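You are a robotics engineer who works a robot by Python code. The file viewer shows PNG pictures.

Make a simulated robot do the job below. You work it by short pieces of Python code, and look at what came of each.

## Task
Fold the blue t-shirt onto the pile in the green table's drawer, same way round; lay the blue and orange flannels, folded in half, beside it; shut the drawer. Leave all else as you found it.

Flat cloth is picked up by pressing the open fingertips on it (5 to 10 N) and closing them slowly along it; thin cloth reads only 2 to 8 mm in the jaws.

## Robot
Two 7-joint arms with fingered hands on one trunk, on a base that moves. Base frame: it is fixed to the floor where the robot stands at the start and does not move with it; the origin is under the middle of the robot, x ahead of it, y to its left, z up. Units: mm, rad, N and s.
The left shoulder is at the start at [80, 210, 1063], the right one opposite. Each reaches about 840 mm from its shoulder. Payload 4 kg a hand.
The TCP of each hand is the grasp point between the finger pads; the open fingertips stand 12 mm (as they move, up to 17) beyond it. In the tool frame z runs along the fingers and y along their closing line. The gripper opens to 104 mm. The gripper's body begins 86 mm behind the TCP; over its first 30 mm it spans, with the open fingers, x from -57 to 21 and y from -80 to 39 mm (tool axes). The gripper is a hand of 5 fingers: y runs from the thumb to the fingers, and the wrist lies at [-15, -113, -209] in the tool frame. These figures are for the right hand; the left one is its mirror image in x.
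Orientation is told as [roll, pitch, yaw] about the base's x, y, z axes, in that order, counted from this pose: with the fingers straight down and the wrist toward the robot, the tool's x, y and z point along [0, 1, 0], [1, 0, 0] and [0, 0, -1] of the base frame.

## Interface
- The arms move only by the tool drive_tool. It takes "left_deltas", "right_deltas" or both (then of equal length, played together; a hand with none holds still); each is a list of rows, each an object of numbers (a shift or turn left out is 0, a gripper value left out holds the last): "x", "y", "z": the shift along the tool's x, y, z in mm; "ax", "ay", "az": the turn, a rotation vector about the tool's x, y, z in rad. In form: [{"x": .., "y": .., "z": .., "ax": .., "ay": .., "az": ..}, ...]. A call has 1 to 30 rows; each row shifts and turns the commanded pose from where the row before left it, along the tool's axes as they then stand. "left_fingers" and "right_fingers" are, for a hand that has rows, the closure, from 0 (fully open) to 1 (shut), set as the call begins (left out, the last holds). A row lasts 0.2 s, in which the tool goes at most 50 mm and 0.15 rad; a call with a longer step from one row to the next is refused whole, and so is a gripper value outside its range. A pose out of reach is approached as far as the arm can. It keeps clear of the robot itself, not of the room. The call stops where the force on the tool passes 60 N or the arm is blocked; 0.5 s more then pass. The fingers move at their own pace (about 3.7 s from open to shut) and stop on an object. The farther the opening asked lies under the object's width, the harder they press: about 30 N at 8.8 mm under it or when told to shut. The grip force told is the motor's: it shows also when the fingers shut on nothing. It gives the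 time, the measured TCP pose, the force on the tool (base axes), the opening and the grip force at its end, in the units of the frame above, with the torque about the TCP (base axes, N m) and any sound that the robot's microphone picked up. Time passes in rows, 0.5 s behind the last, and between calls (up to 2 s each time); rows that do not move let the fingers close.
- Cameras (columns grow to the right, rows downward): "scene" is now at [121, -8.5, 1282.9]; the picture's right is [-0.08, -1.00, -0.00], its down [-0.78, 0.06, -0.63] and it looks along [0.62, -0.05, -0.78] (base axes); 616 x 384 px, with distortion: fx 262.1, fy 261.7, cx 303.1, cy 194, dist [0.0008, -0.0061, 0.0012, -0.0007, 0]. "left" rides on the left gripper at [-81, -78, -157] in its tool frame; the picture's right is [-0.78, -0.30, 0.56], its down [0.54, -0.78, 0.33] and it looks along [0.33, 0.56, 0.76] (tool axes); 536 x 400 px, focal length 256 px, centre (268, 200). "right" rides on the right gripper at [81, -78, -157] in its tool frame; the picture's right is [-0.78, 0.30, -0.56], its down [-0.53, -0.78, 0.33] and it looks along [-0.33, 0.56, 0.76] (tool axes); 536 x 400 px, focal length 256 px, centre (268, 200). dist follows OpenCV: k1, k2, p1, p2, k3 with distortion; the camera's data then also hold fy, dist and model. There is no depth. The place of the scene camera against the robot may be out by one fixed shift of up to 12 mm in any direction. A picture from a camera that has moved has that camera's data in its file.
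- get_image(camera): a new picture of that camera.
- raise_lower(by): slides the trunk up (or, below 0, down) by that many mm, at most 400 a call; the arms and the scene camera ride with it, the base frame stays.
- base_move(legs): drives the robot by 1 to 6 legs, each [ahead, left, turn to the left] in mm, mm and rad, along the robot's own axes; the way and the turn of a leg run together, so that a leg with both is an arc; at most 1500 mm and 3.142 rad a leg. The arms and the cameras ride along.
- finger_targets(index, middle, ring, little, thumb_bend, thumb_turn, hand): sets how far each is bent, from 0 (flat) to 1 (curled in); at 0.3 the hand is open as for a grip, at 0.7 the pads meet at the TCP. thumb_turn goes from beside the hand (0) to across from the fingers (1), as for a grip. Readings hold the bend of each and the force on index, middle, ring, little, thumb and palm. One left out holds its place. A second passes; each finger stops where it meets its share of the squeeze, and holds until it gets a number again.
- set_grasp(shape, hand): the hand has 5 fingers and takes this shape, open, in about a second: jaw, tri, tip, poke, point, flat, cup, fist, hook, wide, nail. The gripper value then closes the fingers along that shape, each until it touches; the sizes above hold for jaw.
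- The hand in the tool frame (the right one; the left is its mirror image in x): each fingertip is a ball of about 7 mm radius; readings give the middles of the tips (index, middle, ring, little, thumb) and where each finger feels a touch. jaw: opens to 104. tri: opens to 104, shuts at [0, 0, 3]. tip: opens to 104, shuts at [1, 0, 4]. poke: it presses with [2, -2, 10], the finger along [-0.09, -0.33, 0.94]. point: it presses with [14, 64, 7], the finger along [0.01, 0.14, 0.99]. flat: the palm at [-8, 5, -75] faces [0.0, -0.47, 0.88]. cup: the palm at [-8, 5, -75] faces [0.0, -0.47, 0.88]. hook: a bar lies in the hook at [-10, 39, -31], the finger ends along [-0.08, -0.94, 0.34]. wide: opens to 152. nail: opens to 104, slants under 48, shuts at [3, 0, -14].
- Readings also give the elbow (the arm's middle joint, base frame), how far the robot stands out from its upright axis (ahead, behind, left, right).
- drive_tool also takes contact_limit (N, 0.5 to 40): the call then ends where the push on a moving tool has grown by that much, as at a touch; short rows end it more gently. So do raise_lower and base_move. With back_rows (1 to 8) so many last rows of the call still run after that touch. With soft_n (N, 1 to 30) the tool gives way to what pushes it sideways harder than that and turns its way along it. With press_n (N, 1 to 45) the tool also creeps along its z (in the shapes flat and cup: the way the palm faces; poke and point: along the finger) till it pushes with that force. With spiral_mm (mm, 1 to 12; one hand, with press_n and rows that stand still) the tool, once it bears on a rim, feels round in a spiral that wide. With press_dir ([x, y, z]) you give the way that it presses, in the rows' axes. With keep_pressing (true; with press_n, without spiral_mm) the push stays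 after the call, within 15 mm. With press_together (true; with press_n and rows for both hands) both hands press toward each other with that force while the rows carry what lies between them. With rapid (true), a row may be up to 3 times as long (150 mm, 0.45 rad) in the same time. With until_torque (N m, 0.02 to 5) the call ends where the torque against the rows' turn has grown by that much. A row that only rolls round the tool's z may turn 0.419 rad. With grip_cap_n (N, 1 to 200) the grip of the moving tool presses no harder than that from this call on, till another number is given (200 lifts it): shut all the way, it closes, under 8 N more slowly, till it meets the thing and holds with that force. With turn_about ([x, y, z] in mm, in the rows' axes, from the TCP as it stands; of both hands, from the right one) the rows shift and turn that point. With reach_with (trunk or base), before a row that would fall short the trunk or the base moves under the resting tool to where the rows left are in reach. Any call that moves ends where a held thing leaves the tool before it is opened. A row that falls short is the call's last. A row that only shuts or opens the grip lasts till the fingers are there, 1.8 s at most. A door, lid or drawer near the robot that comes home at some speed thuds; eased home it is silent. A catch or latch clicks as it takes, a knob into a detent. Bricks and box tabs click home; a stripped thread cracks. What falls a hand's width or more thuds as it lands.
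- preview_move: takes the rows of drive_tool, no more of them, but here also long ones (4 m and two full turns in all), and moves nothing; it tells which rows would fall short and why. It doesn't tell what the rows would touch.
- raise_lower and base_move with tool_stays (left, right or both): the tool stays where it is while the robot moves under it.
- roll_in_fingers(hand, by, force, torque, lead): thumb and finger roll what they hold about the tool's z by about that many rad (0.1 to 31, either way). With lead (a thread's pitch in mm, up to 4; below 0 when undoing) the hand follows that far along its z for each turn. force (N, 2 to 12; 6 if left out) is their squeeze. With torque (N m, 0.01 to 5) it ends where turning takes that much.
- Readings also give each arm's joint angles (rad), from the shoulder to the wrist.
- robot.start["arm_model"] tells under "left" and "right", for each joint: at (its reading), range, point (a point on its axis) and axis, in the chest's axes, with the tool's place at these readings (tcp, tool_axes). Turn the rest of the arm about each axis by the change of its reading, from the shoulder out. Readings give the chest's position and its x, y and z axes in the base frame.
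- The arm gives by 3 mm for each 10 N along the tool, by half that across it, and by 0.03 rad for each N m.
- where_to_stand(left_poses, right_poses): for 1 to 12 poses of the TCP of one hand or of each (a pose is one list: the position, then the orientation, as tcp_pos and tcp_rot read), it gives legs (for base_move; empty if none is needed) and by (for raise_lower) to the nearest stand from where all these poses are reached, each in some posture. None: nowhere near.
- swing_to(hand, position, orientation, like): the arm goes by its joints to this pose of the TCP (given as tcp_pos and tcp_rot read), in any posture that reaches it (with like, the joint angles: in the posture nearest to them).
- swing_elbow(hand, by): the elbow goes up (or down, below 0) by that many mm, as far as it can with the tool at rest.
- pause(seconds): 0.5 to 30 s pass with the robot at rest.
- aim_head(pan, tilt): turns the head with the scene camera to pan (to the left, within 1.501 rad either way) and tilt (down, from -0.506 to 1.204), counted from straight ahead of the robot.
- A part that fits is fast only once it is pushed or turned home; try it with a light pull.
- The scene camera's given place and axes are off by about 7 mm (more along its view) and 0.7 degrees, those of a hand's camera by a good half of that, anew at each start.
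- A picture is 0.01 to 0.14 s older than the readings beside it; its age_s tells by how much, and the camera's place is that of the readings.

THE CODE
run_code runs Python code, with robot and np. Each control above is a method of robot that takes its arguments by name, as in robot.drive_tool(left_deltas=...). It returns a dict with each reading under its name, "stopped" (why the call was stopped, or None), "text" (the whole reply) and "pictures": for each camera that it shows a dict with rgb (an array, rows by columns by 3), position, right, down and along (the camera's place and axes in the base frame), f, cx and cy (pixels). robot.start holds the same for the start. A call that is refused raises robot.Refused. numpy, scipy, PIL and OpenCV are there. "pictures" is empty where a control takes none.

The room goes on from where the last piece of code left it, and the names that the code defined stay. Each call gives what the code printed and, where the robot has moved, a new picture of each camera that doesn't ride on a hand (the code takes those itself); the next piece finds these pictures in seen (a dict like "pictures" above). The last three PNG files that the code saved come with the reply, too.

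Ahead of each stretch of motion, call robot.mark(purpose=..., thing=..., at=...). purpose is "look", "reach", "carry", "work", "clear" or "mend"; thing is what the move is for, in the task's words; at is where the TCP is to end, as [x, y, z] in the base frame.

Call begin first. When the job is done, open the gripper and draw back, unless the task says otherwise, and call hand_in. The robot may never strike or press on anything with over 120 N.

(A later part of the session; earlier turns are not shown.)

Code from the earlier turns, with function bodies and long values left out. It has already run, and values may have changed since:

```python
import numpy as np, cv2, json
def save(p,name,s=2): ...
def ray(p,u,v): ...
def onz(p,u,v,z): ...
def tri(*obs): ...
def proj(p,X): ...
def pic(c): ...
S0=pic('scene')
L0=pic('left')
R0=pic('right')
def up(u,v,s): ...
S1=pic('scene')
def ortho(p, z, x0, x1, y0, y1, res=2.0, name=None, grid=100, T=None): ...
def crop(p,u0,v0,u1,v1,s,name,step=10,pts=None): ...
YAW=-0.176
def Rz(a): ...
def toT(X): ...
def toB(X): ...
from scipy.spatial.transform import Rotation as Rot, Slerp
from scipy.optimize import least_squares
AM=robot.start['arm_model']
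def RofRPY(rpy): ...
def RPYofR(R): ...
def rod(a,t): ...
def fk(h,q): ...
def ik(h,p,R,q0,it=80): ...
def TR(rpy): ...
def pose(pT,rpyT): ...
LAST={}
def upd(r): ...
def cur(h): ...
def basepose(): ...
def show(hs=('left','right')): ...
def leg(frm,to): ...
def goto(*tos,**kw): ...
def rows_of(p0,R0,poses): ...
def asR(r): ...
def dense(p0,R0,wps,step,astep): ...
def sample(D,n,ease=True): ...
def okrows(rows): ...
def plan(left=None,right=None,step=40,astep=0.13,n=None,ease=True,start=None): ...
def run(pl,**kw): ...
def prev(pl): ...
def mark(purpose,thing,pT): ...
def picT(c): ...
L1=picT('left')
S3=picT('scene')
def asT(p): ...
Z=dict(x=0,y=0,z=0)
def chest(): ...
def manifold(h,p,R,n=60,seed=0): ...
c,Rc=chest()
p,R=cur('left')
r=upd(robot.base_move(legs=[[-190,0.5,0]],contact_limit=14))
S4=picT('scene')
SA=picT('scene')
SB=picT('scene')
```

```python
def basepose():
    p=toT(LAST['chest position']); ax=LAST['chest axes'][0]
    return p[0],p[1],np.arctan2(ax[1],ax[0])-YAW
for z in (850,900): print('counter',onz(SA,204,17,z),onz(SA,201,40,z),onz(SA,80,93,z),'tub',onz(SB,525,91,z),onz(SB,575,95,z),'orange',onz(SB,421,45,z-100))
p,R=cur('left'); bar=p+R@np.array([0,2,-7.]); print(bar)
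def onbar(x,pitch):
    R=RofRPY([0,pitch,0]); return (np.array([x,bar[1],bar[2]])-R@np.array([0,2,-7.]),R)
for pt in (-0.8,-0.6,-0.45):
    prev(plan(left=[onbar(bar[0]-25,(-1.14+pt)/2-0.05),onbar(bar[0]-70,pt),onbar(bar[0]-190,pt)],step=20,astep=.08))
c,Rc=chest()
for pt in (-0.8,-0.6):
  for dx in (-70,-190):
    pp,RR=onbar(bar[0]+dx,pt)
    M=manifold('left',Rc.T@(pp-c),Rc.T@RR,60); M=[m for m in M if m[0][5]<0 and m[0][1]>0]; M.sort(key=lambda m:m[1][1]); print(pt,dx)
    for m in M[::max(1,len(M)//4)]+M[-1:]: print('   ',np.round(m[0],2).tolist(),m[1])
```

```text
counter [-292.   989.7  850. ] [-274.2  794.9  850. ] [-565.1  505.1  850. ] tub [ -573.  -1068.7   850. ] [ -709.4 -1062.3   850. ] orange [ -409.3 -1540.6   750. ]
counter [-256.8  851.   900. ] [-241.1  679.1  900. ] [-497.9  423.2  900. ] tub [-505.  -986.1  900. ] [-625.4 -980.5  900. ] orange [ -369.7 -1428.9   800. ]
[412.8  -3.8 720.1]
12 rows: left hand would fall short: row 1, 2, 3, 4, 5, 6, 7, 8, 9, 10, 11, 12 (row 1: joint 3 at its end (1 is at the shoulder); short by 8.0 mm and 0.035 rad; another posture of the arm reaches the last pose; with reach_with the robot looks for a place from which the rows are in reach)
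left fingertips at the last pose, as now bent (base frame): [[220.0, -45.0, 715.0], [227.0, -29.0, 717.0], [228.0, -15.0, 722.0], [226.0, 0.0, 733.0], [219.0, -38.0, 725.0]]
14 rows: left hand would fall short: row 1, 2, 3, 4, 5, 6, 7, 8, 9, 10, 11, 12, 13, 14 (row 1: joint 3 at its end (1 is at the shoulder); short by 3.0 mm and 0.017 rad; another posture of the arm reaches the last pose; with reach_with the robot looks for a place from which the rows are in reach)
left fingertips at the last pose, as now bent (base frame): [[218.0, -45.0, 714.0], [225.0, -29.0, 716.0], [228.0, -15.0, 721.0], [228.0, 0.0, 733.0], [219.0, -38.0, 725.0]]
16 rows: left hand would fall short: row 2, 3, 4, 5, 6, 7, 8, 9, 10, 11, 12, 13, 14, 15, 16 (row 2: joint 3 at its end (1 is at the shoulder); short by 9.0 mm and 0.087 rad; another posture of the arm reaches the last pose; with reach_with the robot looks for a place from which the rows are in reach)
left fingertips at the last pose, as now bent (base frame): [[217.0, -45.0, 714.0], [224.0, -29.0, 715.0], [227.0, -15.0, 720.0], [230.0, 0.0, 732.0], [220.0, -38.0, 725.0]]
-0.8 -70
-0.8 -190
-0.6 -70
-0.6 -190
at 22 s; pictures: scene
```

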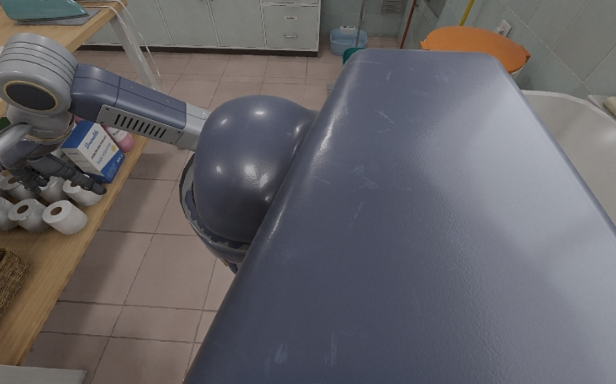

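```python
def track(h,q,seq):
    worst=0;Q=[]
    for (p,R),(bx,by,bth,bz) in seq:
        Rb=Rz(bth); q,e,a,el=ik(h,Rb.T@(p-np.array([bx,by,bz])),Rb.T@R,q,25)
        worst=max(worst,e+100*a);Q.append((q,el))
    return worst,Q
p,R=cur('left');b0=np.r_[basepose(),LAST['chest position'][2]];q0=LAST['left_joint angles']
for dy in (-100,-200,-300,-400):
  for dth in (0,0.3,0.6):
    for dz in (0,100):
        dx=dth*150
        b1=b0+[dx,dy,dth,dz]
        seq=[((p,R),b0+(b1-b0)*t) for t in np.linspace(0.1,1,10)]+[((p+[-190*t,0,0],R),b1) for t in np.linspace(.1,1,10)]
        w,Q=track('left',q0,seq)
        print(dy,dth,dz,round(w,1),np.round(Q[9][0],2).tolist(),Q[9][1],np.round(Q[-1][0],2).tolist(),Q[-1][1])
```

```text
-100 0 0 47.5 [-1.22, 0.24, 2.42, 1.43, 1.75, -1.27, -1.99] [  96.1  124.7 -287.3] [-0.52, 0.3, 2.54, 1.49, 1.46, -1.98, -1.84] [ 163.2  149.2 -281.5]
-100 0 100 25.7 [-1.36, 0.04, 2.37, 0.96, 2.07, -1.27, -2.36] [  70.5  182.2 -299.2] [-0.49, 0.14, 2.54, 1.02, 1.37, -1.98, -2.21] [ 125.5  173.  -294.4]
-100 0.3 0 44.3 [-1.49, 0.27, 2.33, 1.42, 1.75, -1.21, -2.02] [  71.3  117.4 -285.5] [-0.87, 0.38, 2.54, 1.53, 1.42, -1.98, -1.87] [ 150.9  108.3 -272.8]
-100 0.3 100 23.8 [-1.49, 0.05, 2.11, 0.95, 2.14, -1.2, -2.41] [  63.4  186.  -299.3] [-0.78, 0.22, 2.54, 1.06, 1.31, -1.98, -2.24] [ 127.9  146.1 -289.2]
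-100 0.6 0 25.2 [-1.56, 0.27, 2.09, 1.37, 1.71, -1.19, -2.02] [  62.3  121.4 -286.5] [-1.17, 0.4, 2.54, 1.53, 1.41, -1.98, -1.89] [ 118.9   85.7 -270. ]
-100 0.6 100 2.5 [-0.86, 0.42, 1.92, 0.89, 1.36, -1.53, -2.36] [ 148.7  101.6 -270.8] [-1.11, 0.24, 2.54, 1.07, 1.33, -1.98, -2.23] [ 106.9  127.5 -287.3]
-200 0 0 0.1 [-1.43, -0.15, 2.46, 1.17, 2.05, -1.16, -1.99] [  62.1  238.2 -299.1] [-0.74, -0.06, 2.47, 1.25, 1.77, -1.8, -1.81] [  69.1  202.9 -300.4]
-200 0 100 0.2 [-1.63, -0.31, 2.44, 0.64, 2.37, -1.29, -2.39] [  70.4  289.1 -290.4] [-0.91, -0.22, 2.45, 0.74, 1.86, -1.78, -2.2] [  37.5  243.2 -296.3]
-200 0.3 0 0.2 [-1.73, -0.15, 2.36, 1.18, 2.1, -1.08, -2.02] [  69.3  242.6 -299. ] [-1.04, 0.02, 2.47, 1.3, 1.73, -1.78, -1.81] [  78.   187.4 -299.7]
-200 0.3 100 1.6 [-1.84, -0.36, 2.05, 0.65, 2.68, -1.19, -2.49] [  87.1  310.1 -283.9] [-0.85, -0.42, 1.42, 0.81, 2.51, -1.51, -2.35] [ -19.6  292.2 -272.7]
-200 0.6 0 0.6 [-1.84, -0.37, 1.8, 1.12, 2.56, -0.89, -2.23] [  87.1  316.5 -281.6] [-0.81, -0.41, 1.3, 1.29, 2.32, -1.33, -2.01] [ -20.3  287.7 -273.8]
-200 0.6 100 80.4 [-1.84, -0.39, 1.74, 0.79, 2.83, -1.05, -2.53] [  89.   324.5 -278.4] [-1.31, -0.52, 1.24, 0.79, 2.82, -1.42, -2.47] [  19.5  356.5 -256.9]
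-300 0 0 0.1 [-1.57, -0.51, 2.45, 0.76, 2.32, -1.22, -2.08] [  65.9  345.1 -269.1] [-1.04, -0.45, 2.45, 0.85, 2.07, -1.64, -1.91] [   9.3  304.4 -277.7]
-300 0 100 21.2 [-1.84, -0.7, 2.43, 0.06, 2.64, -1.48, -2.46] [ 113.5  388.8 -240.3] [-1.38, -0.68, 2.31, 0.06, 2.39, -1.81, -2.41] [  30.   382.2 -242.9]
-300 0.3 0 0.3 [-1.84, -0.53, 2.24, 0.79, 2.49, -1.12, -2.14] [ 100.6  351.5 -265.2] [-1.3, -0.4, 2.36, 0.93, 2.09, -1.58, -1.91] [  37.4  306.7 -282.3]
-300 0.3 100 86.1 [-1.84, -0.59, 2.05, 0.39, 2.83, -1.27, -2.44] [ 103.5  370.2 -254.2] [-1.6, -0.64, 1.82, 0.2, 2.82, -1.71, -2.41] [  64.7  387.4 -243.5]
-300 0.6 0 104.9 [-1.84, -0.63, 1.81, 0.87, 2.83, -0.97, -2.26] [ 105.5  384.  -244.7] [-1.46, -0.71, 1.52, 0.91, 2.82, -1.33, -2.18] [  37.8  403.7 -227.8]
-300 0.6 100 176.0 [-1.84, -0.55, 1.89, 0.6, 2.83, -1.12, -2.43] [  99.8  361.2 -259.9] [-1.84, -0.63, 1.78, 0.31, 2.83, -1.61, -2.4] [ 105.3  383.7 -245. ]
-400 0 0 21.9 [-1.82, -0.93, 2.45, 0.06, 2.58, -1.45, -2.23] [ 122.9  438.2 -192.4] [-1.42, -0.91, 2.4, 0.06, 2.4, -1.77, -2.17] [  30.9  434.4 -196.3]
-400 0 100 92.3 [-1.84, -0.84, 2.41, 0.06, 2.66, -1.44, -2.39] [ 121.8  420.9 -211.3] [-1.46, -0.82, 2.28, 0.06, 2.5, -1.74, -2.34] [  39.5  419.3 -214. ]
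-400 0.3 0 100.7 [-1.84, -0.83, 2.08, 0.35, 2.83, -1.27, -2.21] [ 118.4  423.7 -209.1] [-1.67, -0.87, 1.94, 0.19, 2.82, -1.68, -2.18] [  82.8  437.6 -198.2]
-400 0.3 100 172.9 [-1.84, -0.75, 2.17, 0.15, 2.83, -1.33, -2.37] [ 114.4  405.9 -226.5] [-1.79, -0.8, 1.98, 0.06, 2.83, -1.72, -2.35] [ 106.9  419.2 -215.5]
-400 0.6 0 214.4 [-1.84, -0.77, 1.95, 0.6, 2.83, -1.1, -2.2] [ 114.3  413.3 -220. ] [-1.84, -0.85, 1.88, 0.35, 2.83, -1.55, -2.16] [ 118.3  429.4 -203.3]
-400 0.6 100 271.6 [-1.84, -0.67, 2.01, 0.4, 2.83, -1.19, -2.36] [ 108.6  390.3 -239.8] [-1.84, -0.76, 1.93, 0.14, 2.83, -1.6, -2.32] [ 113.5  410.8 -222.3]
at 22 s; pictures: none, as the robot has not moved
```

```python
mark('work','drawer',[230,-2,720])
upd(robot.aim_head(pan=0.8,tilt=0.8))
r=upd(robot.base_move(legs=[[25,-240,0]],tool_stays='left'))
show(['left'])
p,R=cur('left')
prev(plan(left=[(p+[-190,0,0],None)],step=15))
```

```text
left T [418.9  -1.3 713.9] rpy [0.0, -1.15, -0.01] F [ -3.7  -4.9 -12. ] gap 0.3 grip 30.3 ff [11.4, 0.0, 0.0, 0.1, 13.6, 0.0] q [-1.14, -0.36, 1.98, 1.06, 2.37, -1.13, -2.08] elb [  15.4 -223.8  779. ]
base [-4.988, -514.522, -0.004] chest z 1061.9 t 29.3
14 rows: every row is in reach
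left fingertips at the last pose, as now bent (base frame): [[225.0, -49.0, 714.0], [231.0, -32.0, 717.0], [229.0, -16.0, 720.0], [224.0, 0.0, 729.0], [223.0, -41.0, 724.0]]
at 29 s; pictures: scene
```

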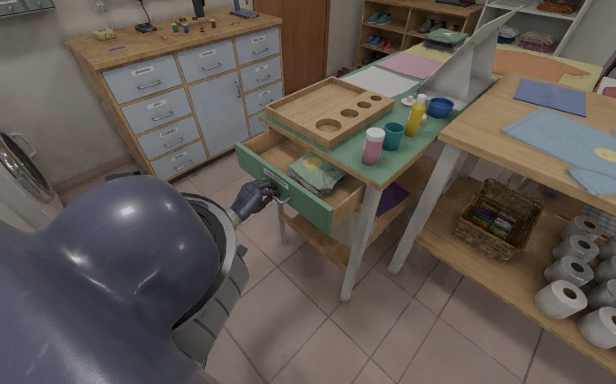

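```python
print(LAST['left_fingertips'],LAST.get('left_touch'),LAST['left_wrist_torque'])
L3=picT('left'); crop(L3,150,100,450,350,3,'a.png',50)
```

```text
[[-5.7, 0.7, 1.9], [12.1, 4.3, 2.9], [26.4, 5.4, -1.4], [42.4, 11.0, -13.5], [0.8, 8.0, -4.9]] [[-7.2, 9.4, -19.2], None, None, None, [0.3, -0.3, -23.1]] [-0.11, 0.02, 0.33]
at 29 s; pictures: a.png
```

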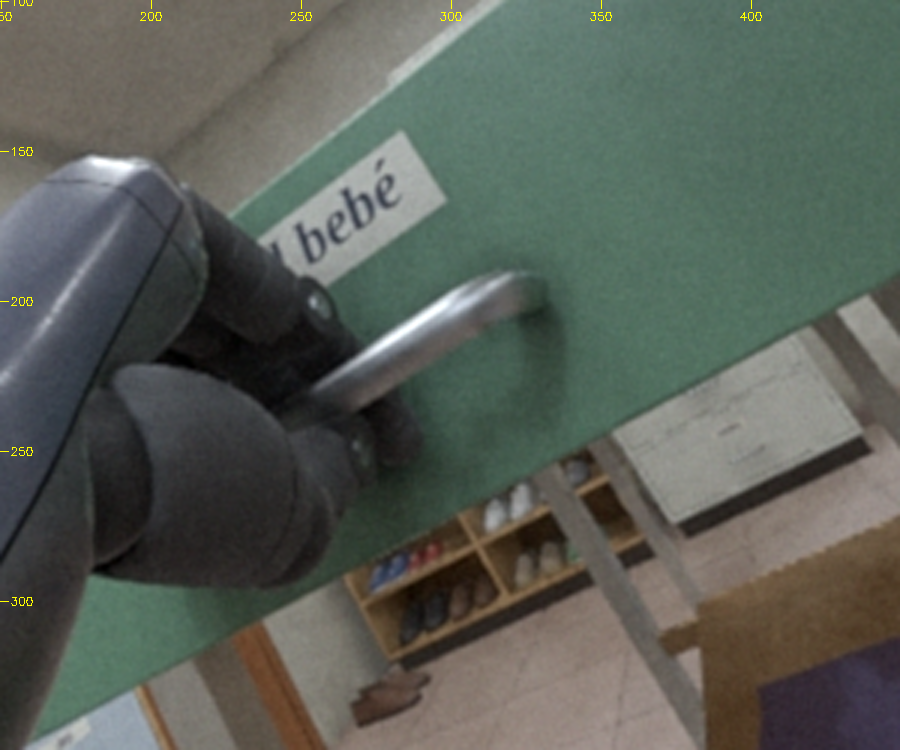

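```python
p,R=cur('left')
r=run(plan(left=[(p+[-20,0,3],None),(p+[-200,0,3],None)],step=15,ease=False),contact_limit=14)
show(['left']); print(LAST['left_fingertips'],LAST.get('left_touch'))
S5=picT('scene'); crop(S5,170,100,410,280,5,'a.png',20)
```

```text
STOPPED: stopped in row 12 (left hand): the force on the tool changed by as much as was asked; the commanded pose now lies on the row's line, as far along as the tool got
left T [268.2  -2.3 713.1] rpy [-0.0, -1.15, -0.0] F [ 2.1  1.5 -1.9] gap 0.3 grip 29.9 ff [14.5, 0.1, 0.0, 2.5, 12.8, 0.0] q [-0.57, -0.33, 1.88, 1.11, 2.16, -1.53, -1.92] elb [ -14.5 -272.7  776. ]
base [-5.445, -514.806, -0.003] chest z 1062.1 t 36.5
[[-7.0, 0.4, 1.7], [10.4, 4.2, 2.8], [26.4, 5.4, -1.4], [41.4, 8.7, -13.3], [0.9, 9.7, -4.5]] [[-8.5, 10.1, -19.5], None, None, [44.8, 8.8, -21.7], [1.2, 0.1, -22.6]]
at 36 s; pictures: scene, a.png
```

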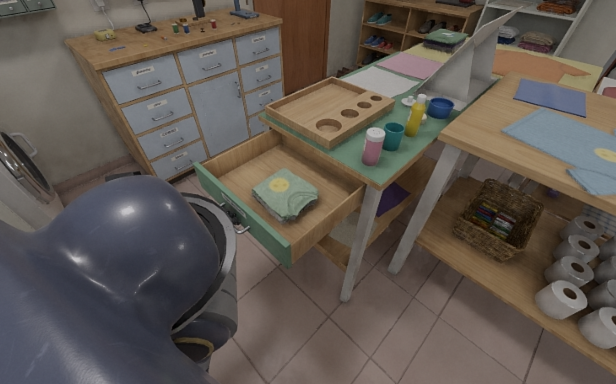

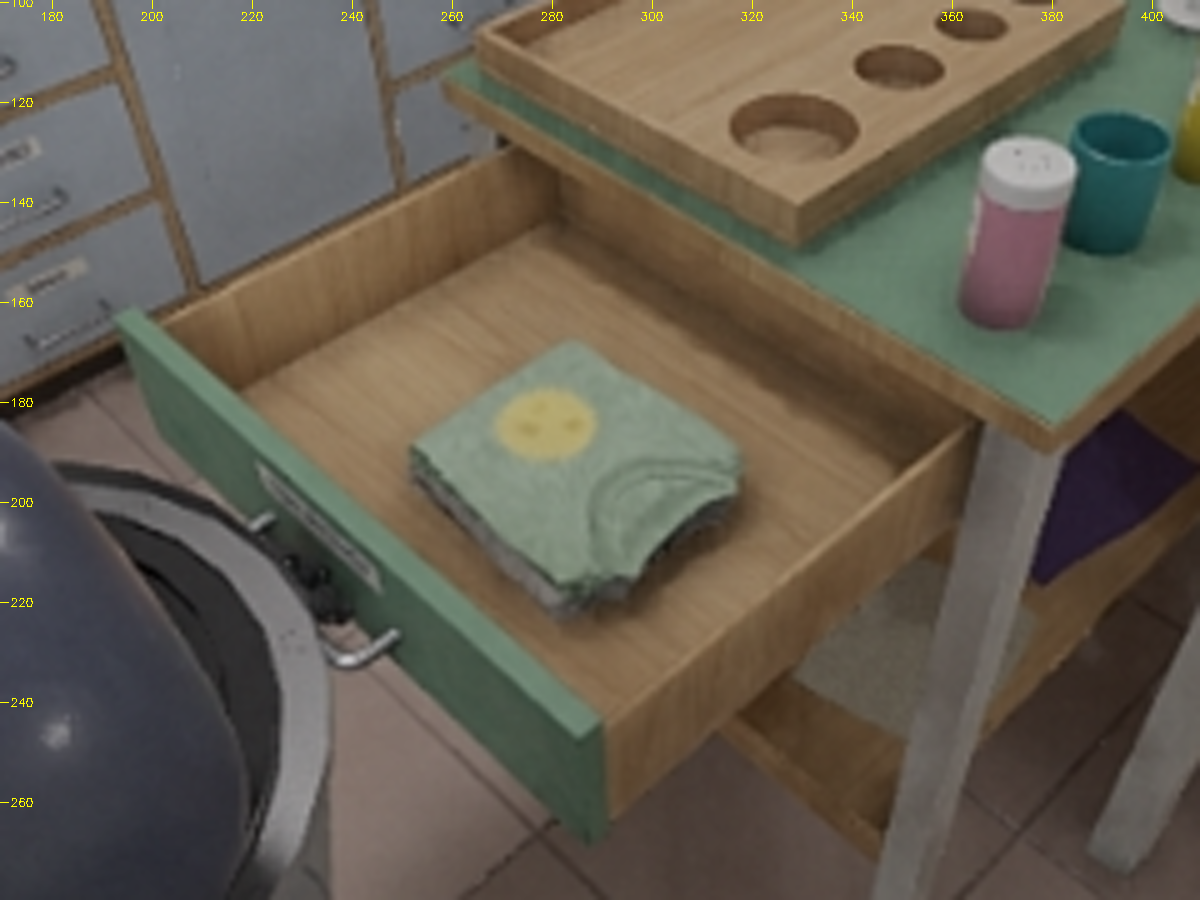

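```python
f=lambda u,v:(170+(u+.5)/5-.5,100+(v+.5)/5-.5)
for nm,(u,v),z in [('front top L',(118,318),785),('front top R',(583,738),785),('front top R in',(600,718),785),('side top L',(165,325),775),('side top R',(606,718),775),('sideR back',(975,425),775),('sideL back',(515,148),775),('floor BL',(555,220),698),('floor BR',(895,470),698),('floor L',(238,388),698),('tab FR',(1052,428),806),('tab FL',(443,77),806),('handle R',(398,636),725),('handle L',(272,517),725)]:
    print(nm,onz(S5,*f(u,v),z))
for z in (720,735):
    print(z,[onz(S5,*f(u,v),z) for u,v in [(412,443),(572,340),(742,458),(733,492),(640,574),(560,583),(546,424)]])
ortho(S5,728,230,680,-260,280,0.6,'a.png',50)
ortho(S5,825,800,1700,-1000,-200,1.0,'b.png',100)
```

```text
front top L [286.6 230.8 785. ]
front top R [ 290.2 -188.4  785. ]
front top R in [ 302.7 -185.9  785. ]
side top L [307.7 217.7 775. ]
side top R [ 308.9 -182.7  775. ]
sideR back [ 591.2 -184.3  775. ]
sideL back [589.7 221.5 775. ]
floor BL [620.6 220.5 698. ]
floor BR [ 596.3 -134.5  698. ]
floor L [341.4 222.8 698. ]
tab FR [ 588.6 -230.2  806. ]
tab FL [583.3 291.6 806. ]
handle R [285.4 -40.8 725. ]
handle L [284.4  80.7 725. ]
720 [array([382.,  78., 720.]), array([518.2,  82.8, 720. ]), array([518.6, -74. , 720. ]), array([493.9, -90. , 720. ]), array([410.4, -97.2, 720. ]), array([373.9, -70.6, 720. ]), array([452.4,  32.9, 720. ])]
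735 [array([374.3,  64.2, 735. ]), array([507. ,  68.9, 735. ]), array([507.3, -83.8, 735. ]), array([483.3, -99.4, 735. ]), array([ 402.1, -106.4,  735. ]), array([366.5, -80.5, 735. ]), array([442.9,  20.3, 735. ])]
at 36 s; pictures: a.png, b.png
```

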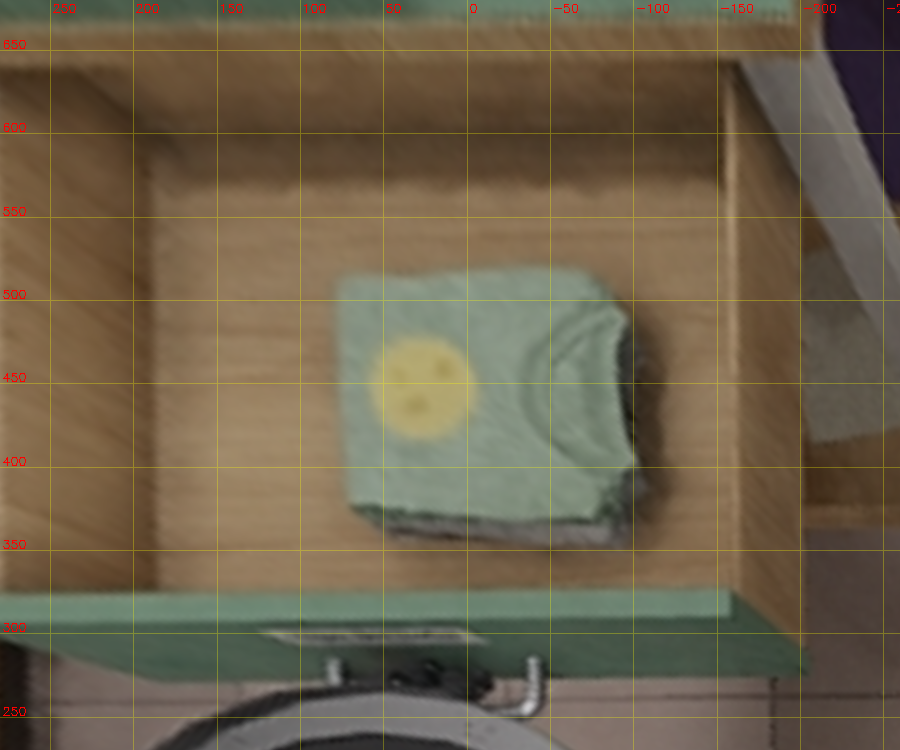

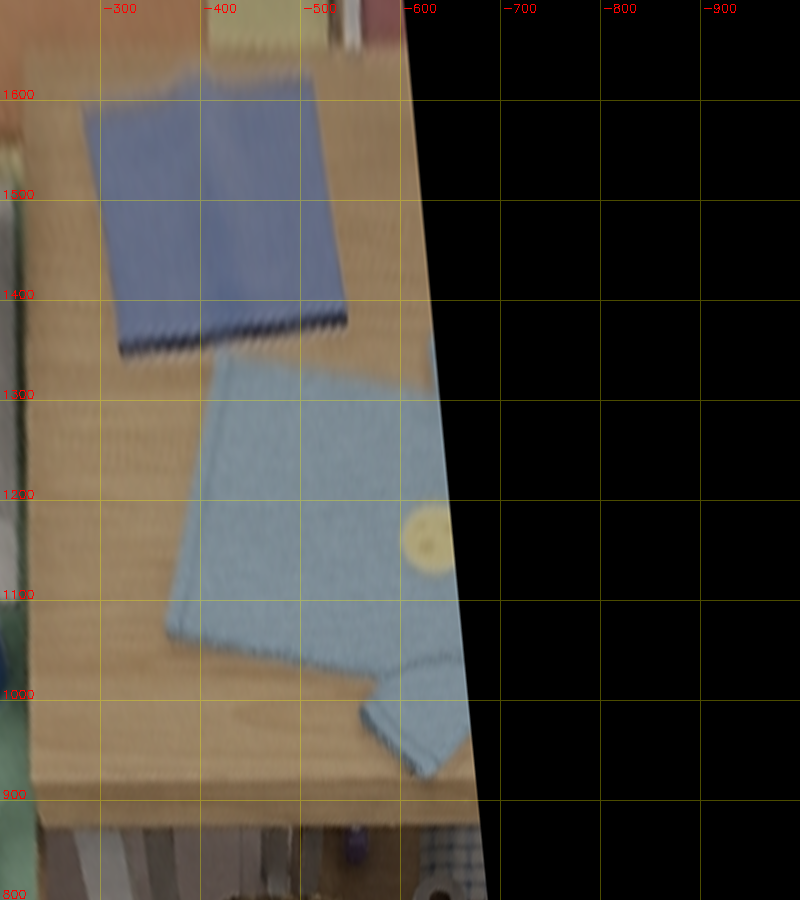

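```python
mark('clear','drawer handle',[205,-5,730])
upd(robot.drive_tool(left_deltas=[Z],left_fingers=0.6))
p,R=cur('left')
pl=plan(left=[(p+[-28,0,12],None),([205,-8,738],None)],step=22); prev(pl)
print(LAST['left_finger_gap'],LAST['left_fingertips'])
```

```text
4 rows: every row is in reach
left fingertips at the last pose, as now bent (base frame): [[215.0, -50.0, 765.0], [217.0, -35.0, 761.0], [217.0, -18.0, 763.0], [210.0, -1.0, 770.0], [192.0, -41.0, 710.0]]
44.6 [[-3.8, 31.6, 2.4], [11.0, 28.4, 4.7], [28.6, 28.0, -0.9], [43.2, 29.9, -12.1], [1.2, -28.5, 3.3]]
at 39 s; pictures: scene
```

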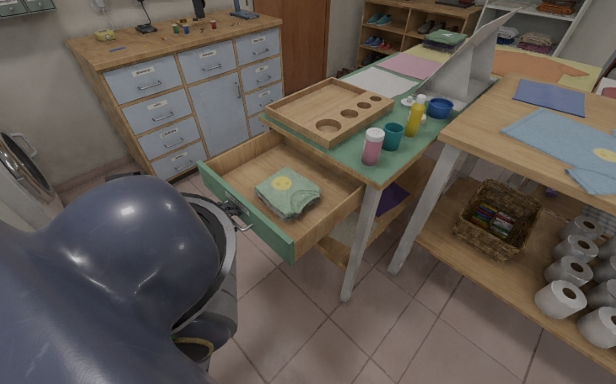

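```python
run(pl); show(['left'])
S6=picT('scene'); crop(S6,170,100,410,280,5,'a.png',20)
c,Rc=chest()
pt=np.array([400,200,-190.]);Rt=RofRPY([0,0,0])
qt,e,a,el=ik('left',pt,Rt,[1.145,1.093,-0.904,1.881,0.949,-1.691,0.316]); print(np.round(qt,2).tolist(),e,el)
q0=np.array(LAST['left_joint angles'])
for t in np.linspace(0,1,11):
    x,R,P,A=fk('left',q0+(qt-q0)*t)
    w=lambda v:Rc@v+c+[0,0,180]
    print(round(t,1),w(x),'cam',w(x+R@[-81,-78,-157]),'elb',w(P[3]),'wr',w(P[5]))
```

```text
left T [205.3  -7.8 737.4] rpy [-0.01, -1.15, -0.0] F [-1.4 -1.   2.1] gap 42.4 grip 0.0 ff [0.1, 0.0, 0.1, 0.0, 0.0, 0.0] q [-0.38, -0.37, 1.88, 1.18, 2.14, -1.67, -1.82] elb [ -28.5 -285.4  780. ]
base [-6.55, -516.018, -0.004] chest z 1062.0 t 40.1
[1.05, 1.08, -1.21, 2.3, 0.81, -1.78, 0.87] 0.05592761000754715 [ 192.9  447.  -147.5]
0.0 [203.4  -6.4 917.6] cam [ 27.7 -86.3 910.7] elb [ -29.3 -284.5  959.6] wr [-33.9  10.1 899.5]
0.1 [284.7 -98.9 909.8] cam [  93.7 -124.   923.2] elb [   3.4 -308.7  949.2] wr [ 60.7 -20.5 885.8]
0.2 [ 352.9 -180.4  938. ] cam [ 163.7 -148.   959. ] elb [  41.4 -321.2  943.3] wr [158.1 -46.9 904.7]
0.3 [ 402.1 -246.   986.9] cam [ 229.  -165.4 1016.3] elb [  81.7 -321.1  941.8] wr [245.1 -69.1 955.7]
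0.4 [ 431.1 -296.2 1040.2] cam [ 280.8 -185.2 1088.7] elb [ 121.3 -308.2  945.3] wr [ 310.5  -90.7 1030.7]
0.5 [ 443.4 -333.3 1084.8] cam [ 313.5 -214.7 1164.4] elb [ 157.  -283.3  954.3] wr [ 348.4 -116.7 1115.6]
0.6 [ 444.2 -358.7 1112.4] cam [ 328.  -256.3 1227.8] elb [ 185.6 -248.   969.3] wr [ 359.8 -151.2 1194.3]
0.7 [ 438.8 -371.7 1120. ] cam [ 330.3 -305.8 1265.6] elb [ 204.3 -205.2  990.9] wr [ 351.6 -193.7 1252.7]
0.8 [ 429.6 -370.  1108.8] cam [ 327.5 -353.1 1271.9] elb [ 211.3 -158.4 1019.2] wr [ 332.1 -238.8 1282.5]
0.9 [ 415.8 -351.8 1083.6] cam [ 323.2 -386.4 1249.5] elb [ 205.7 -111.8 1053.9] wr [ 307.8 -277.7 1282.9]
1.0 [ 394.  -317.4 1051.6] cam [ 315.8 -398.2 1208.6] elb [ 187.8  -69.8 1094.3] wr [ 280.7 -302.2 1260.9]
at 40 s; pictures: scene, a.png
```

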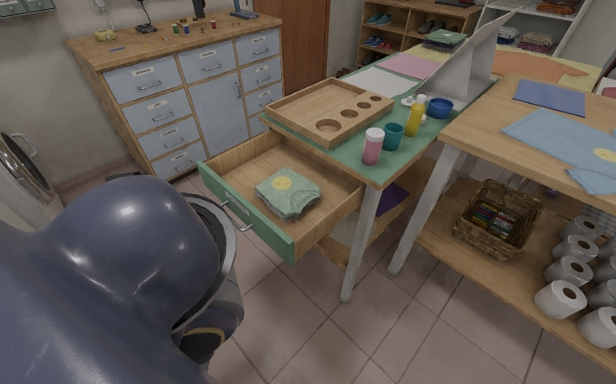

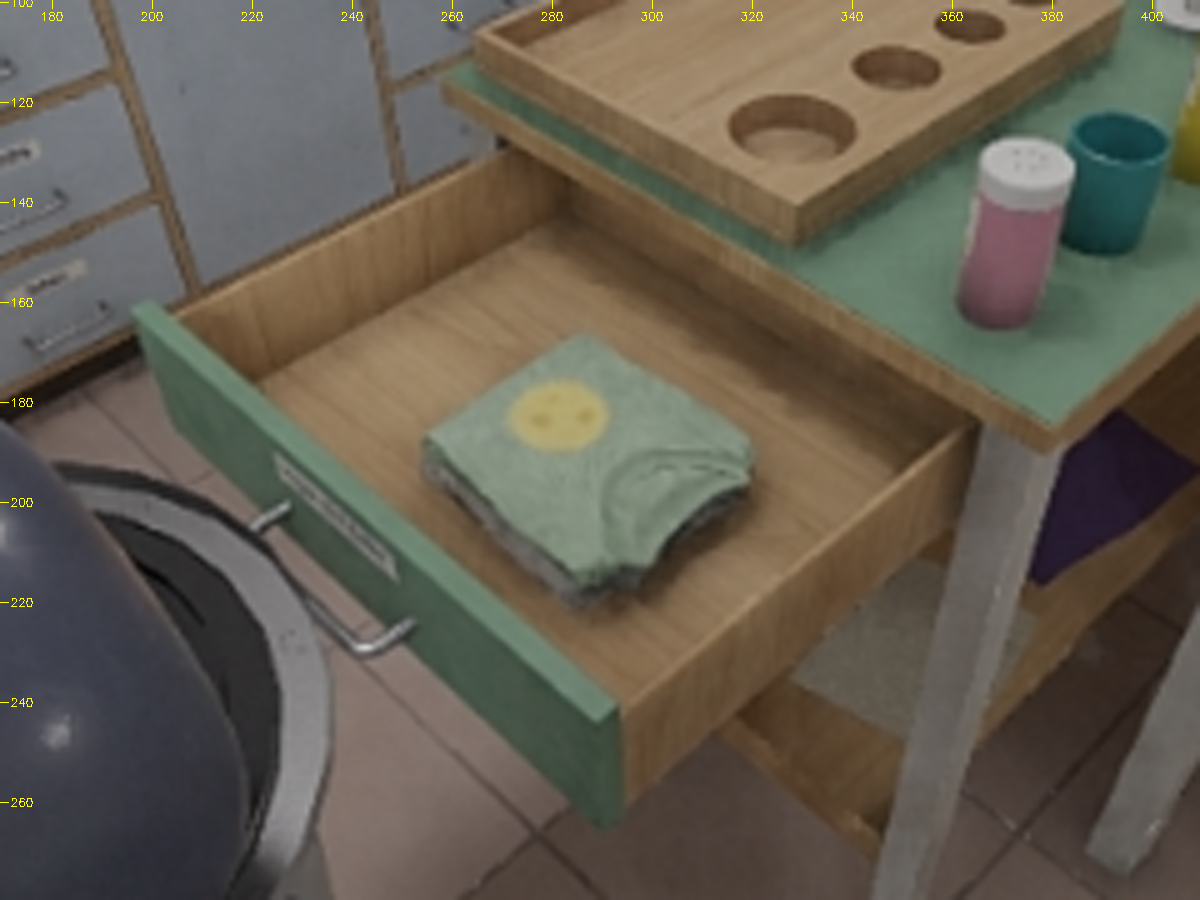

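```python
mark('reach','blue t-shirt',[1020,-410,1055])
upd(robot.raise_lower(by=180))
c,Rc=chest()
P=pose(c+[410,200,-185],[0,0,0])
r=upd(robot.swing_to(hand='left',position=P[:3],orientation=P[3:],like=[float(x) for x in qt])); show()
upd(robot.aim_head(pan=0.0,tilt=0.85))
S7=picT('scene'); save(S7,'a.png',2)
```

```text
left T [ 404.5 -315.9 1057.5] rpy [0.0, 0.0, 0.0] F [-0.7 -0.6  0.7] gap 42.4 grip 0.0 ff [0.0, 0.0, 0.0, 0.0, 0.0, 0.0] q [1.01, 1.06, -1.15, 2.27, 0.81, -1.82, 0.84] elb [ 194.7  -78.1 1089. ]
right T [ 471.7 -848.3 1088. ] rpy [0.0, 0.0, -0.0] F [0.  1.6 0.5] gap 103.7 grip 0.1 ff [0.1, 0.0, 0.0, 0.0, 0.0, 0.1] q [1.14, 1.09, -0.9, 1.88, 0.95, -1.7, 0.32] elb [ 164.4 -970.2 1093. ]
base [-5.119, -516.069, -0.004] chest z 1242.0 t 48.0
at 50 s; pictures: scene, a.png
```

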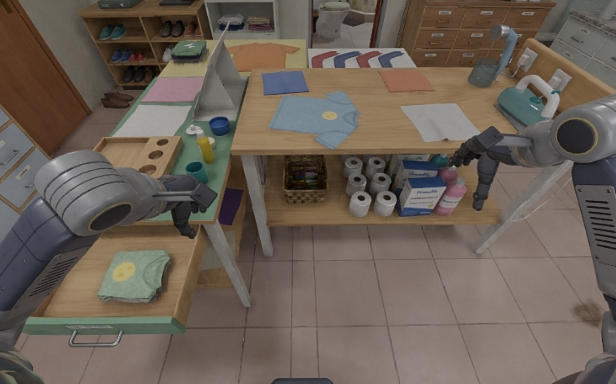

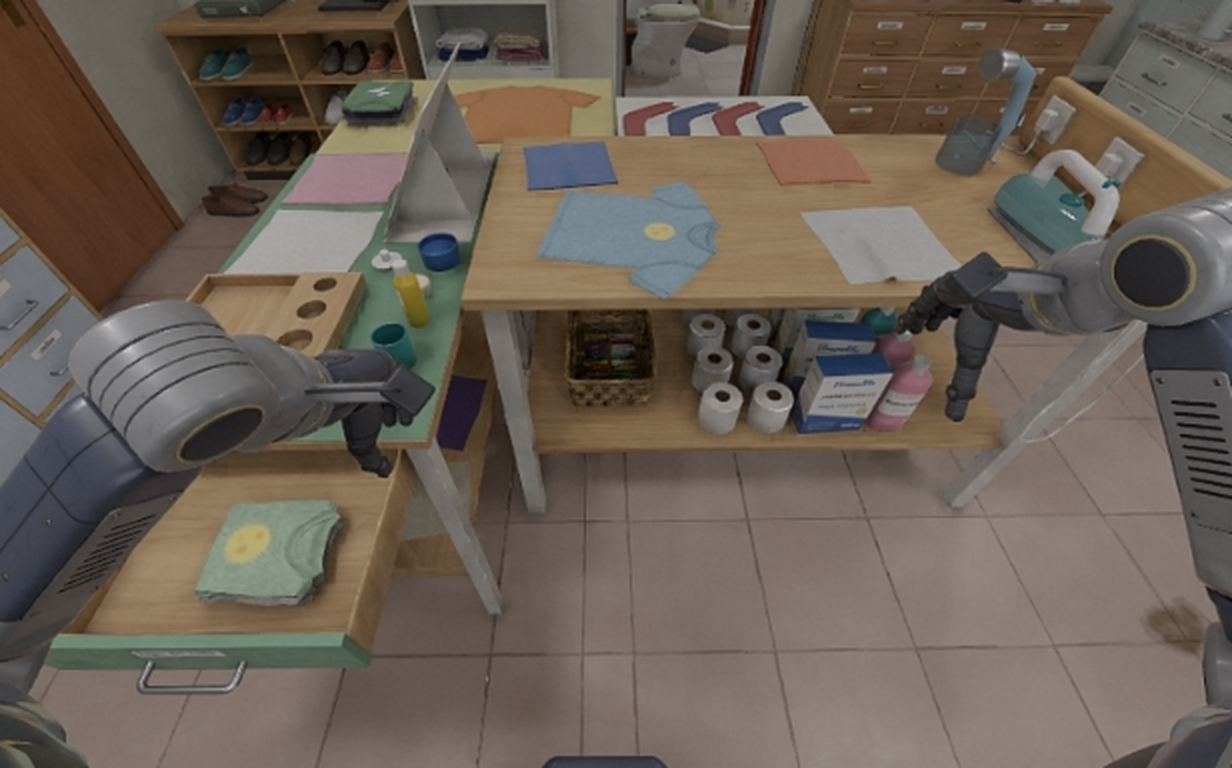

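```python
L7=picT('left');R7=picT('right')
g=lambda u,v:up(u,v,2)
print('wood leg foot',onz(S7,*g(538,511),0),'green leg foot',onz(S7,*g(497,612),0),'wood R foot',onz(S7,*g(958,505),0))
for z in (150,200,250,300): print(z,'shelf',onz(S7,*g(700,447),z),'base front',onz(S7,*g(600,757),z))
S1T=asT(S1);S0T=asT(S0)
print('sign peak',tri((S7,*g(458,46)),(S1T,*up(467,231,3))), 'sign foot',onz(S7,*g(385,240),806),onz(S7,*g(472,240),806))
print('yellow top',tri((S7,*g(400,264)),(S1T,*up(611,494,3))))
print('shirt print',tri((S7,*g(659,231)),(S1T,*up(888,404,3)),(S0T,*up(1555,205,3))))
print('wood corner',tri((S7,*g(463,298)),(S1T,*up(702,545,3)),(S0T,*up(1247,297,3))))
ortho(S7,825,850,1700,-1500,-150,1.0,'a.png',100)
crop(L7,0,0,536,400,2,'b.png',50);crop(R7,0,0,536,400,2,'c.png',50);
```

```text
wood leg foot [ 896.3 -307.3    0. ] green leg foot [ 595.7 -221.6    0. ] wood R foot [  912.2 -1612.9     0. ]
150 shelf [1029.  -802.6  150. ] base front [ 256.  -503.2  150. ]
200 shelf [ 994.4 -791.8  200. ] base front [ 250.7 -503.8  200. ]
250 shelf [ 959.7 -780.9  250. ] base front [ 245.4 -504.3  250. ]
300 shelf [ 925. -770.  300.] base front [ 240.1 -504.8  300. ]
sign peak (array([1492.2, -181.9, 1085.1]), [2.4, 2.4]) sign foot [1134.4  -27.2  806. ] [1133.4 -220.6  806. ]
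yellow top (array([ 842.9, -177.6,  950.2]), [0.8, 0.8])
shirt print (array([1076.4, -628.5,  863.9]), [0.6, 4.6, 4.2])
wood corner (array([ 872.6, -257.5,  849.4]), [3.5, 6.3, 5.3])
at 50 s; pictures: a.png, b.png, c.png
```

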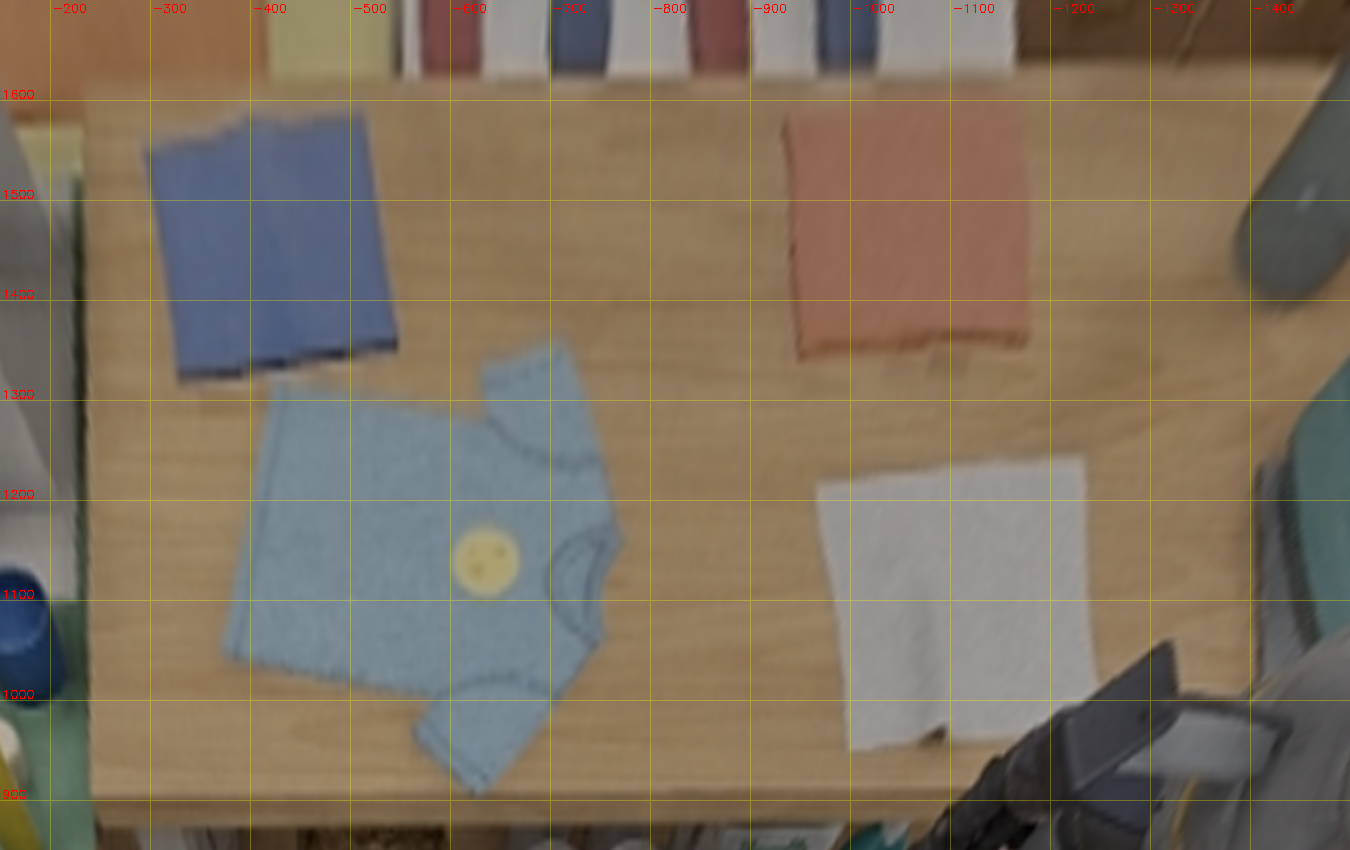

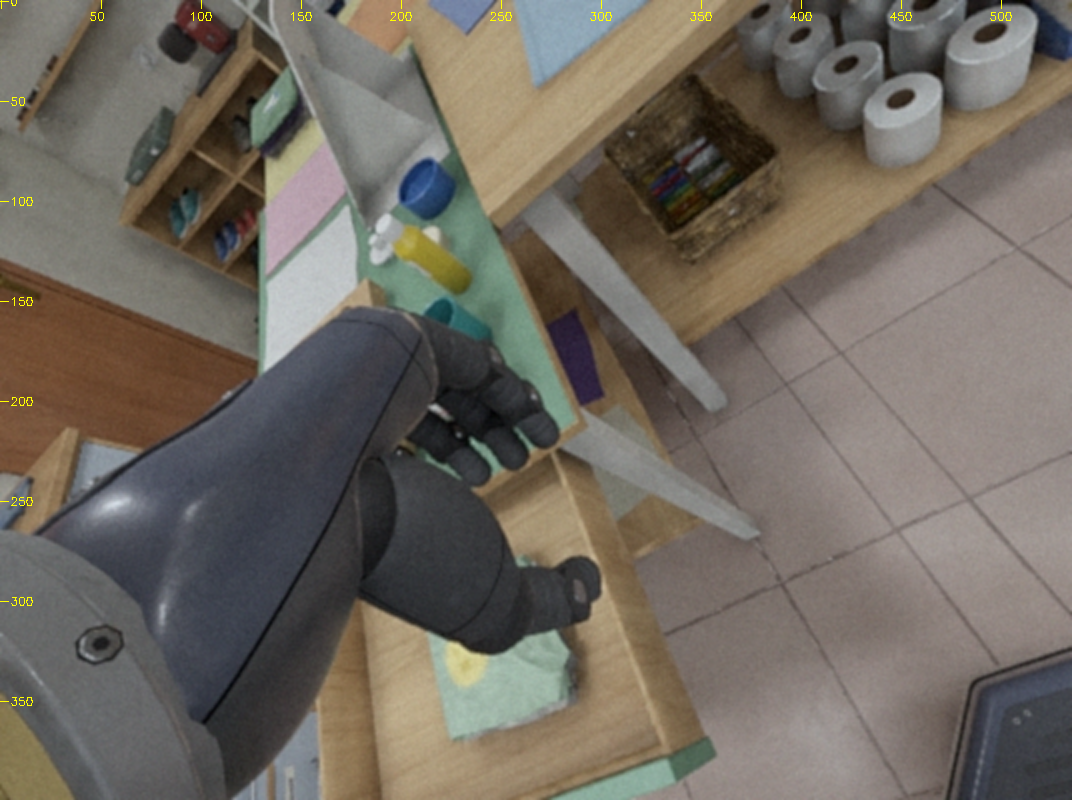

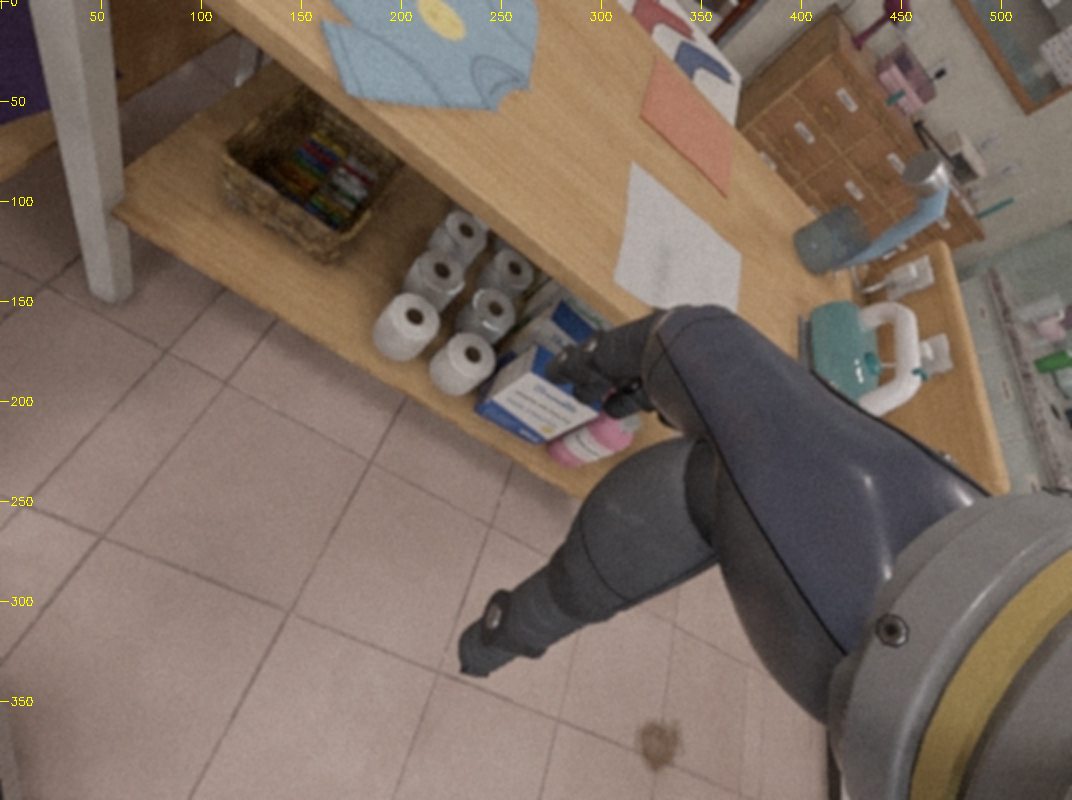

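```python
L0T=asT(L0);R0T=asT(R0)
CAM=dict(S0=(S0T,'s'),S1=(S1T,'s'),S7=(S7,'s'),S3=(S3,'s'),S6=(S6,'s'),L0=(L0T,'l'),L1=(L1,'l'),L7=(L7,'l'),R0=(R0T,'r'),R7=(R7,'r'))
u3=lambda u,v:up(u,v,3);u2=lambda u,v:up(u,v,2)
f6=lambda u,v:(170+(u+.5)/5-.5,100+(v+.5)/5-.5); f3=lambda u,v:(220+(u+.5)/5-.5,110+(v+.5)/5-.5)
TP={'woodFL':dict(S0=u3(1247,297),S1=u3(702,545),S7=u2(463,298),R0=u2(678,218),L7=u2(489,217)),
'hemN':dict(S0=u3(1349,231),S1=u3(758,464),S7=u2(538,256),R0=u2(794,245),L7=u2(537,87)),
'hemF':dict(S0=u3(1340,136),S1=u3(722,398),S7=u2(569,191),R0=u2(836,184)),
'print':dict(S0=u3(1555,205),S1=u3(888,404),S7=u2(659,231),R0=u2(916,357),R7=u2(442,16)),
'blueNL':dict(S0=u3(1266,130),S1=u3(663,407),S7=u2(528,190),R0=u2(797,131),L7=u2(467,35)),
'blueNR':dict(S0=u3(1423,128),S1=u3(779,374),S7=u2(618,183),R0=u2(883,231)),
'orNL':dict(S1=u3(970,336),S7=u2(780,184),R7=u2(641,115)),
'orNR':dict(S1=u3(1050,317),S7=u2(870,181),R7=u2(728,195)),
'whFL':dict(S1=u3(1021,355),S7=u2(802,213),R7=u2(634,161)),
'whNL':dict(S1=u3(1138,394),S7=u2(847,283),R7=u2(614,280)),
'greenFR':dict(S0=u3(1279,527),S1=u3(811,727),S7=u2(430,443),R0=u2(488,464),L7=u2(583,420),S6=f6(1052,428),S3=f3(850,368)),
'greenFL':dict(S0=u3(662,490),S1=u3(26,1076),L0=u2(384,300),S6=f6(443,77)),
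'hLb':dict(L0=(351.5,99),R0=(11,71.5),S1=(146.5,320),S0=u3(894,558)),
'hRb':dict(L0=(458,35),R0=(101.5,144),S1=(199.3,295),S0=u3(1022,563),S3=f3(488,349)),
'labR':dict(L0=(454.5,16),R0=(98.5,128),L1=(338,189),S1=(195,289),S3=f3(486,311),S0=u3(1021,545)),
'stain':dict(S1=u3(1500,685),R7=u2(659,745),S7=u2(1178,625)),
'roll':dict(S7=u2(722,396),L7=u2(900,98),R7=u2(414,317),S0=u3(1523,531)),
'roll2':dict(S7=u2(774,395),L7=u2(992,32),R7=u2(472,355),S0=u3(1618,535)),
'pileFL':dict(S7=u2(196,593),L7=u2(449,738),S6=f6(424,436)),
}
def corr(p,c):
    B=np.array([p['right'],p['down'],p['along']]).T
    B2=B@Rot.from_rotvec(c[3:]).as_matrix()
    return dict(p,position=np.array(p['position'])+B@c[:3],right=B2[:,0],down=B2[:,1],along=B2[:,2])
def bundle(TP,extra=None):
    names=list(TP); X0=[tri(*[(CAM[k][0],*uv) for k,uv in TP[n].items()])[0] for n in names]
    ix=dict(s=0,l=6,r=12)
    def res(x):
        C={k:corr(p,x[ix[t]:ix[t]+6]) for k,(p,t) in CAM.items()};r=[]
        for i,n in enumerate(names):
            for k,uv in TP[n].items(): r+=list(proj(C[k],x[18+3*i:21+3*i])[0]-uv)
        for (k,uv,X) in (extra or []): r+=list(proj(C[k],X)[0]-uv)
        r+=list(x[:18]/np.array([8,8,9,.01,.01,.01]+[2.5,2.5,3,.005,.005,.005]*2))
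        return np.array(r)
    s=least_squares(res,np.r_[np.zeros(18),np.ravel(X0)],loss='soft_l1',x_scale=np.r_[[1,1,1,.002,.002,.002]*3,np.ones(3*len(names))])
    print('rms',np.sqrt(np.mean(s.fun**2)))
    return {t:s.x[i:i+6] for t,i in ix.items()},{n:s.x[18+3*i:21+3*i] for i,n in enumerate(names)}
CC,PTS=bundle(TP)
for k,v in CC.items(): print(k,np.round(v[:3],1),np.round(np.degrees(v[3:]),2).tolist())
for k,v in PTS.items(): print(k,v)
```

```text
rms 0.5741678462341854
s [ 1.6  5.9 -8.9] [-0.04, 0.15, 0.26]
l [-2.4  1.5  0.7] [-0.07, -0.47, 0.08]
r [-3.2  0.4 -9.6] [-0.09, 0.19, 0.26]
woodFL [ 860.1 -259.8  852. ]
hemN [ 987.4 -387.1  861.3]
hemF [1244.5 -440.4  858.3]
print [1069.9 -635.1  861.8]
blueNL [1243.3 -346.   861.1]
blueNR [1279.2 -554.   860.3]
orNL [1259.7 -930.9  864.3]
orNR [ 1283.2 -1147.4   861.5]
whFL [1133.2 -946.6  865.1]
whNL [ 888.7 -973.9  864.5]
greenFR [ 576.9 -247.7  811.7]
greenFL [570.7 269.2 816.6]
hLb [589.2  72.1 725. ]
hRb [589.9 -48.8 726.2]
labR [587.9 -44.4 755.9]
stain [  522.8 -2031.2    21.7]
roll [ 990.9 -826.9  420.6]
roll2 [ 988.8 -961.3  425.2]
pileFL [376.8  49.9 740.2]
at 50 s; pictures: none, as the robot has not moved
```

```python
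mark('reach','blue t-shirt',[970,-410,1057])
r=goto((170,-610,0),(555,-610,0)); show()
upd(robot.aim_head(pan=0.0,tilt=0.95))
def picC(c): return corr(picT(c),CC[c[0]])
S8=picC('scene');L8=picC('left');R8=picC('right')
save(S8,'a.png',2); crop(L8,0,0,536,400,2,'b.png',50);crop(R8,0,0,536,400,2,'c.png',50);
```

```text
left T [ 976.6 -415.  1056.9] rpy [0.0, 0.0, -0.01] F [-0.2  0.4 -1.8] gap 42.4 grip 0.1 ff [0.0, 0.0, 0.0, 0.0, 0.1, 0.0] q [1.01, 1.06, -1.15, 2.27, 0.81, -1.82, 0.84] elb [ 767.6 -175.3 1089. ]
right T [1041.2 -947.5 1087.6] rpy [0.0, 0.0, -0.01] F [-0.6  1.9  1.6] gap 103.7 grip 0.1 ff [0.0, 0.0, 0.1, 0.0, 0.0, 0.0] q [1.14, 1.09, -0.9, 1.88, 0.95, -1.7, 0.32] elb [  732.2 -1067.3  1093. ]
base [565.935, -612.775, -0.009] chest z 1241.9 t 54.1
at 55 s; pictures: scene, a.png, b.png, c.png
```

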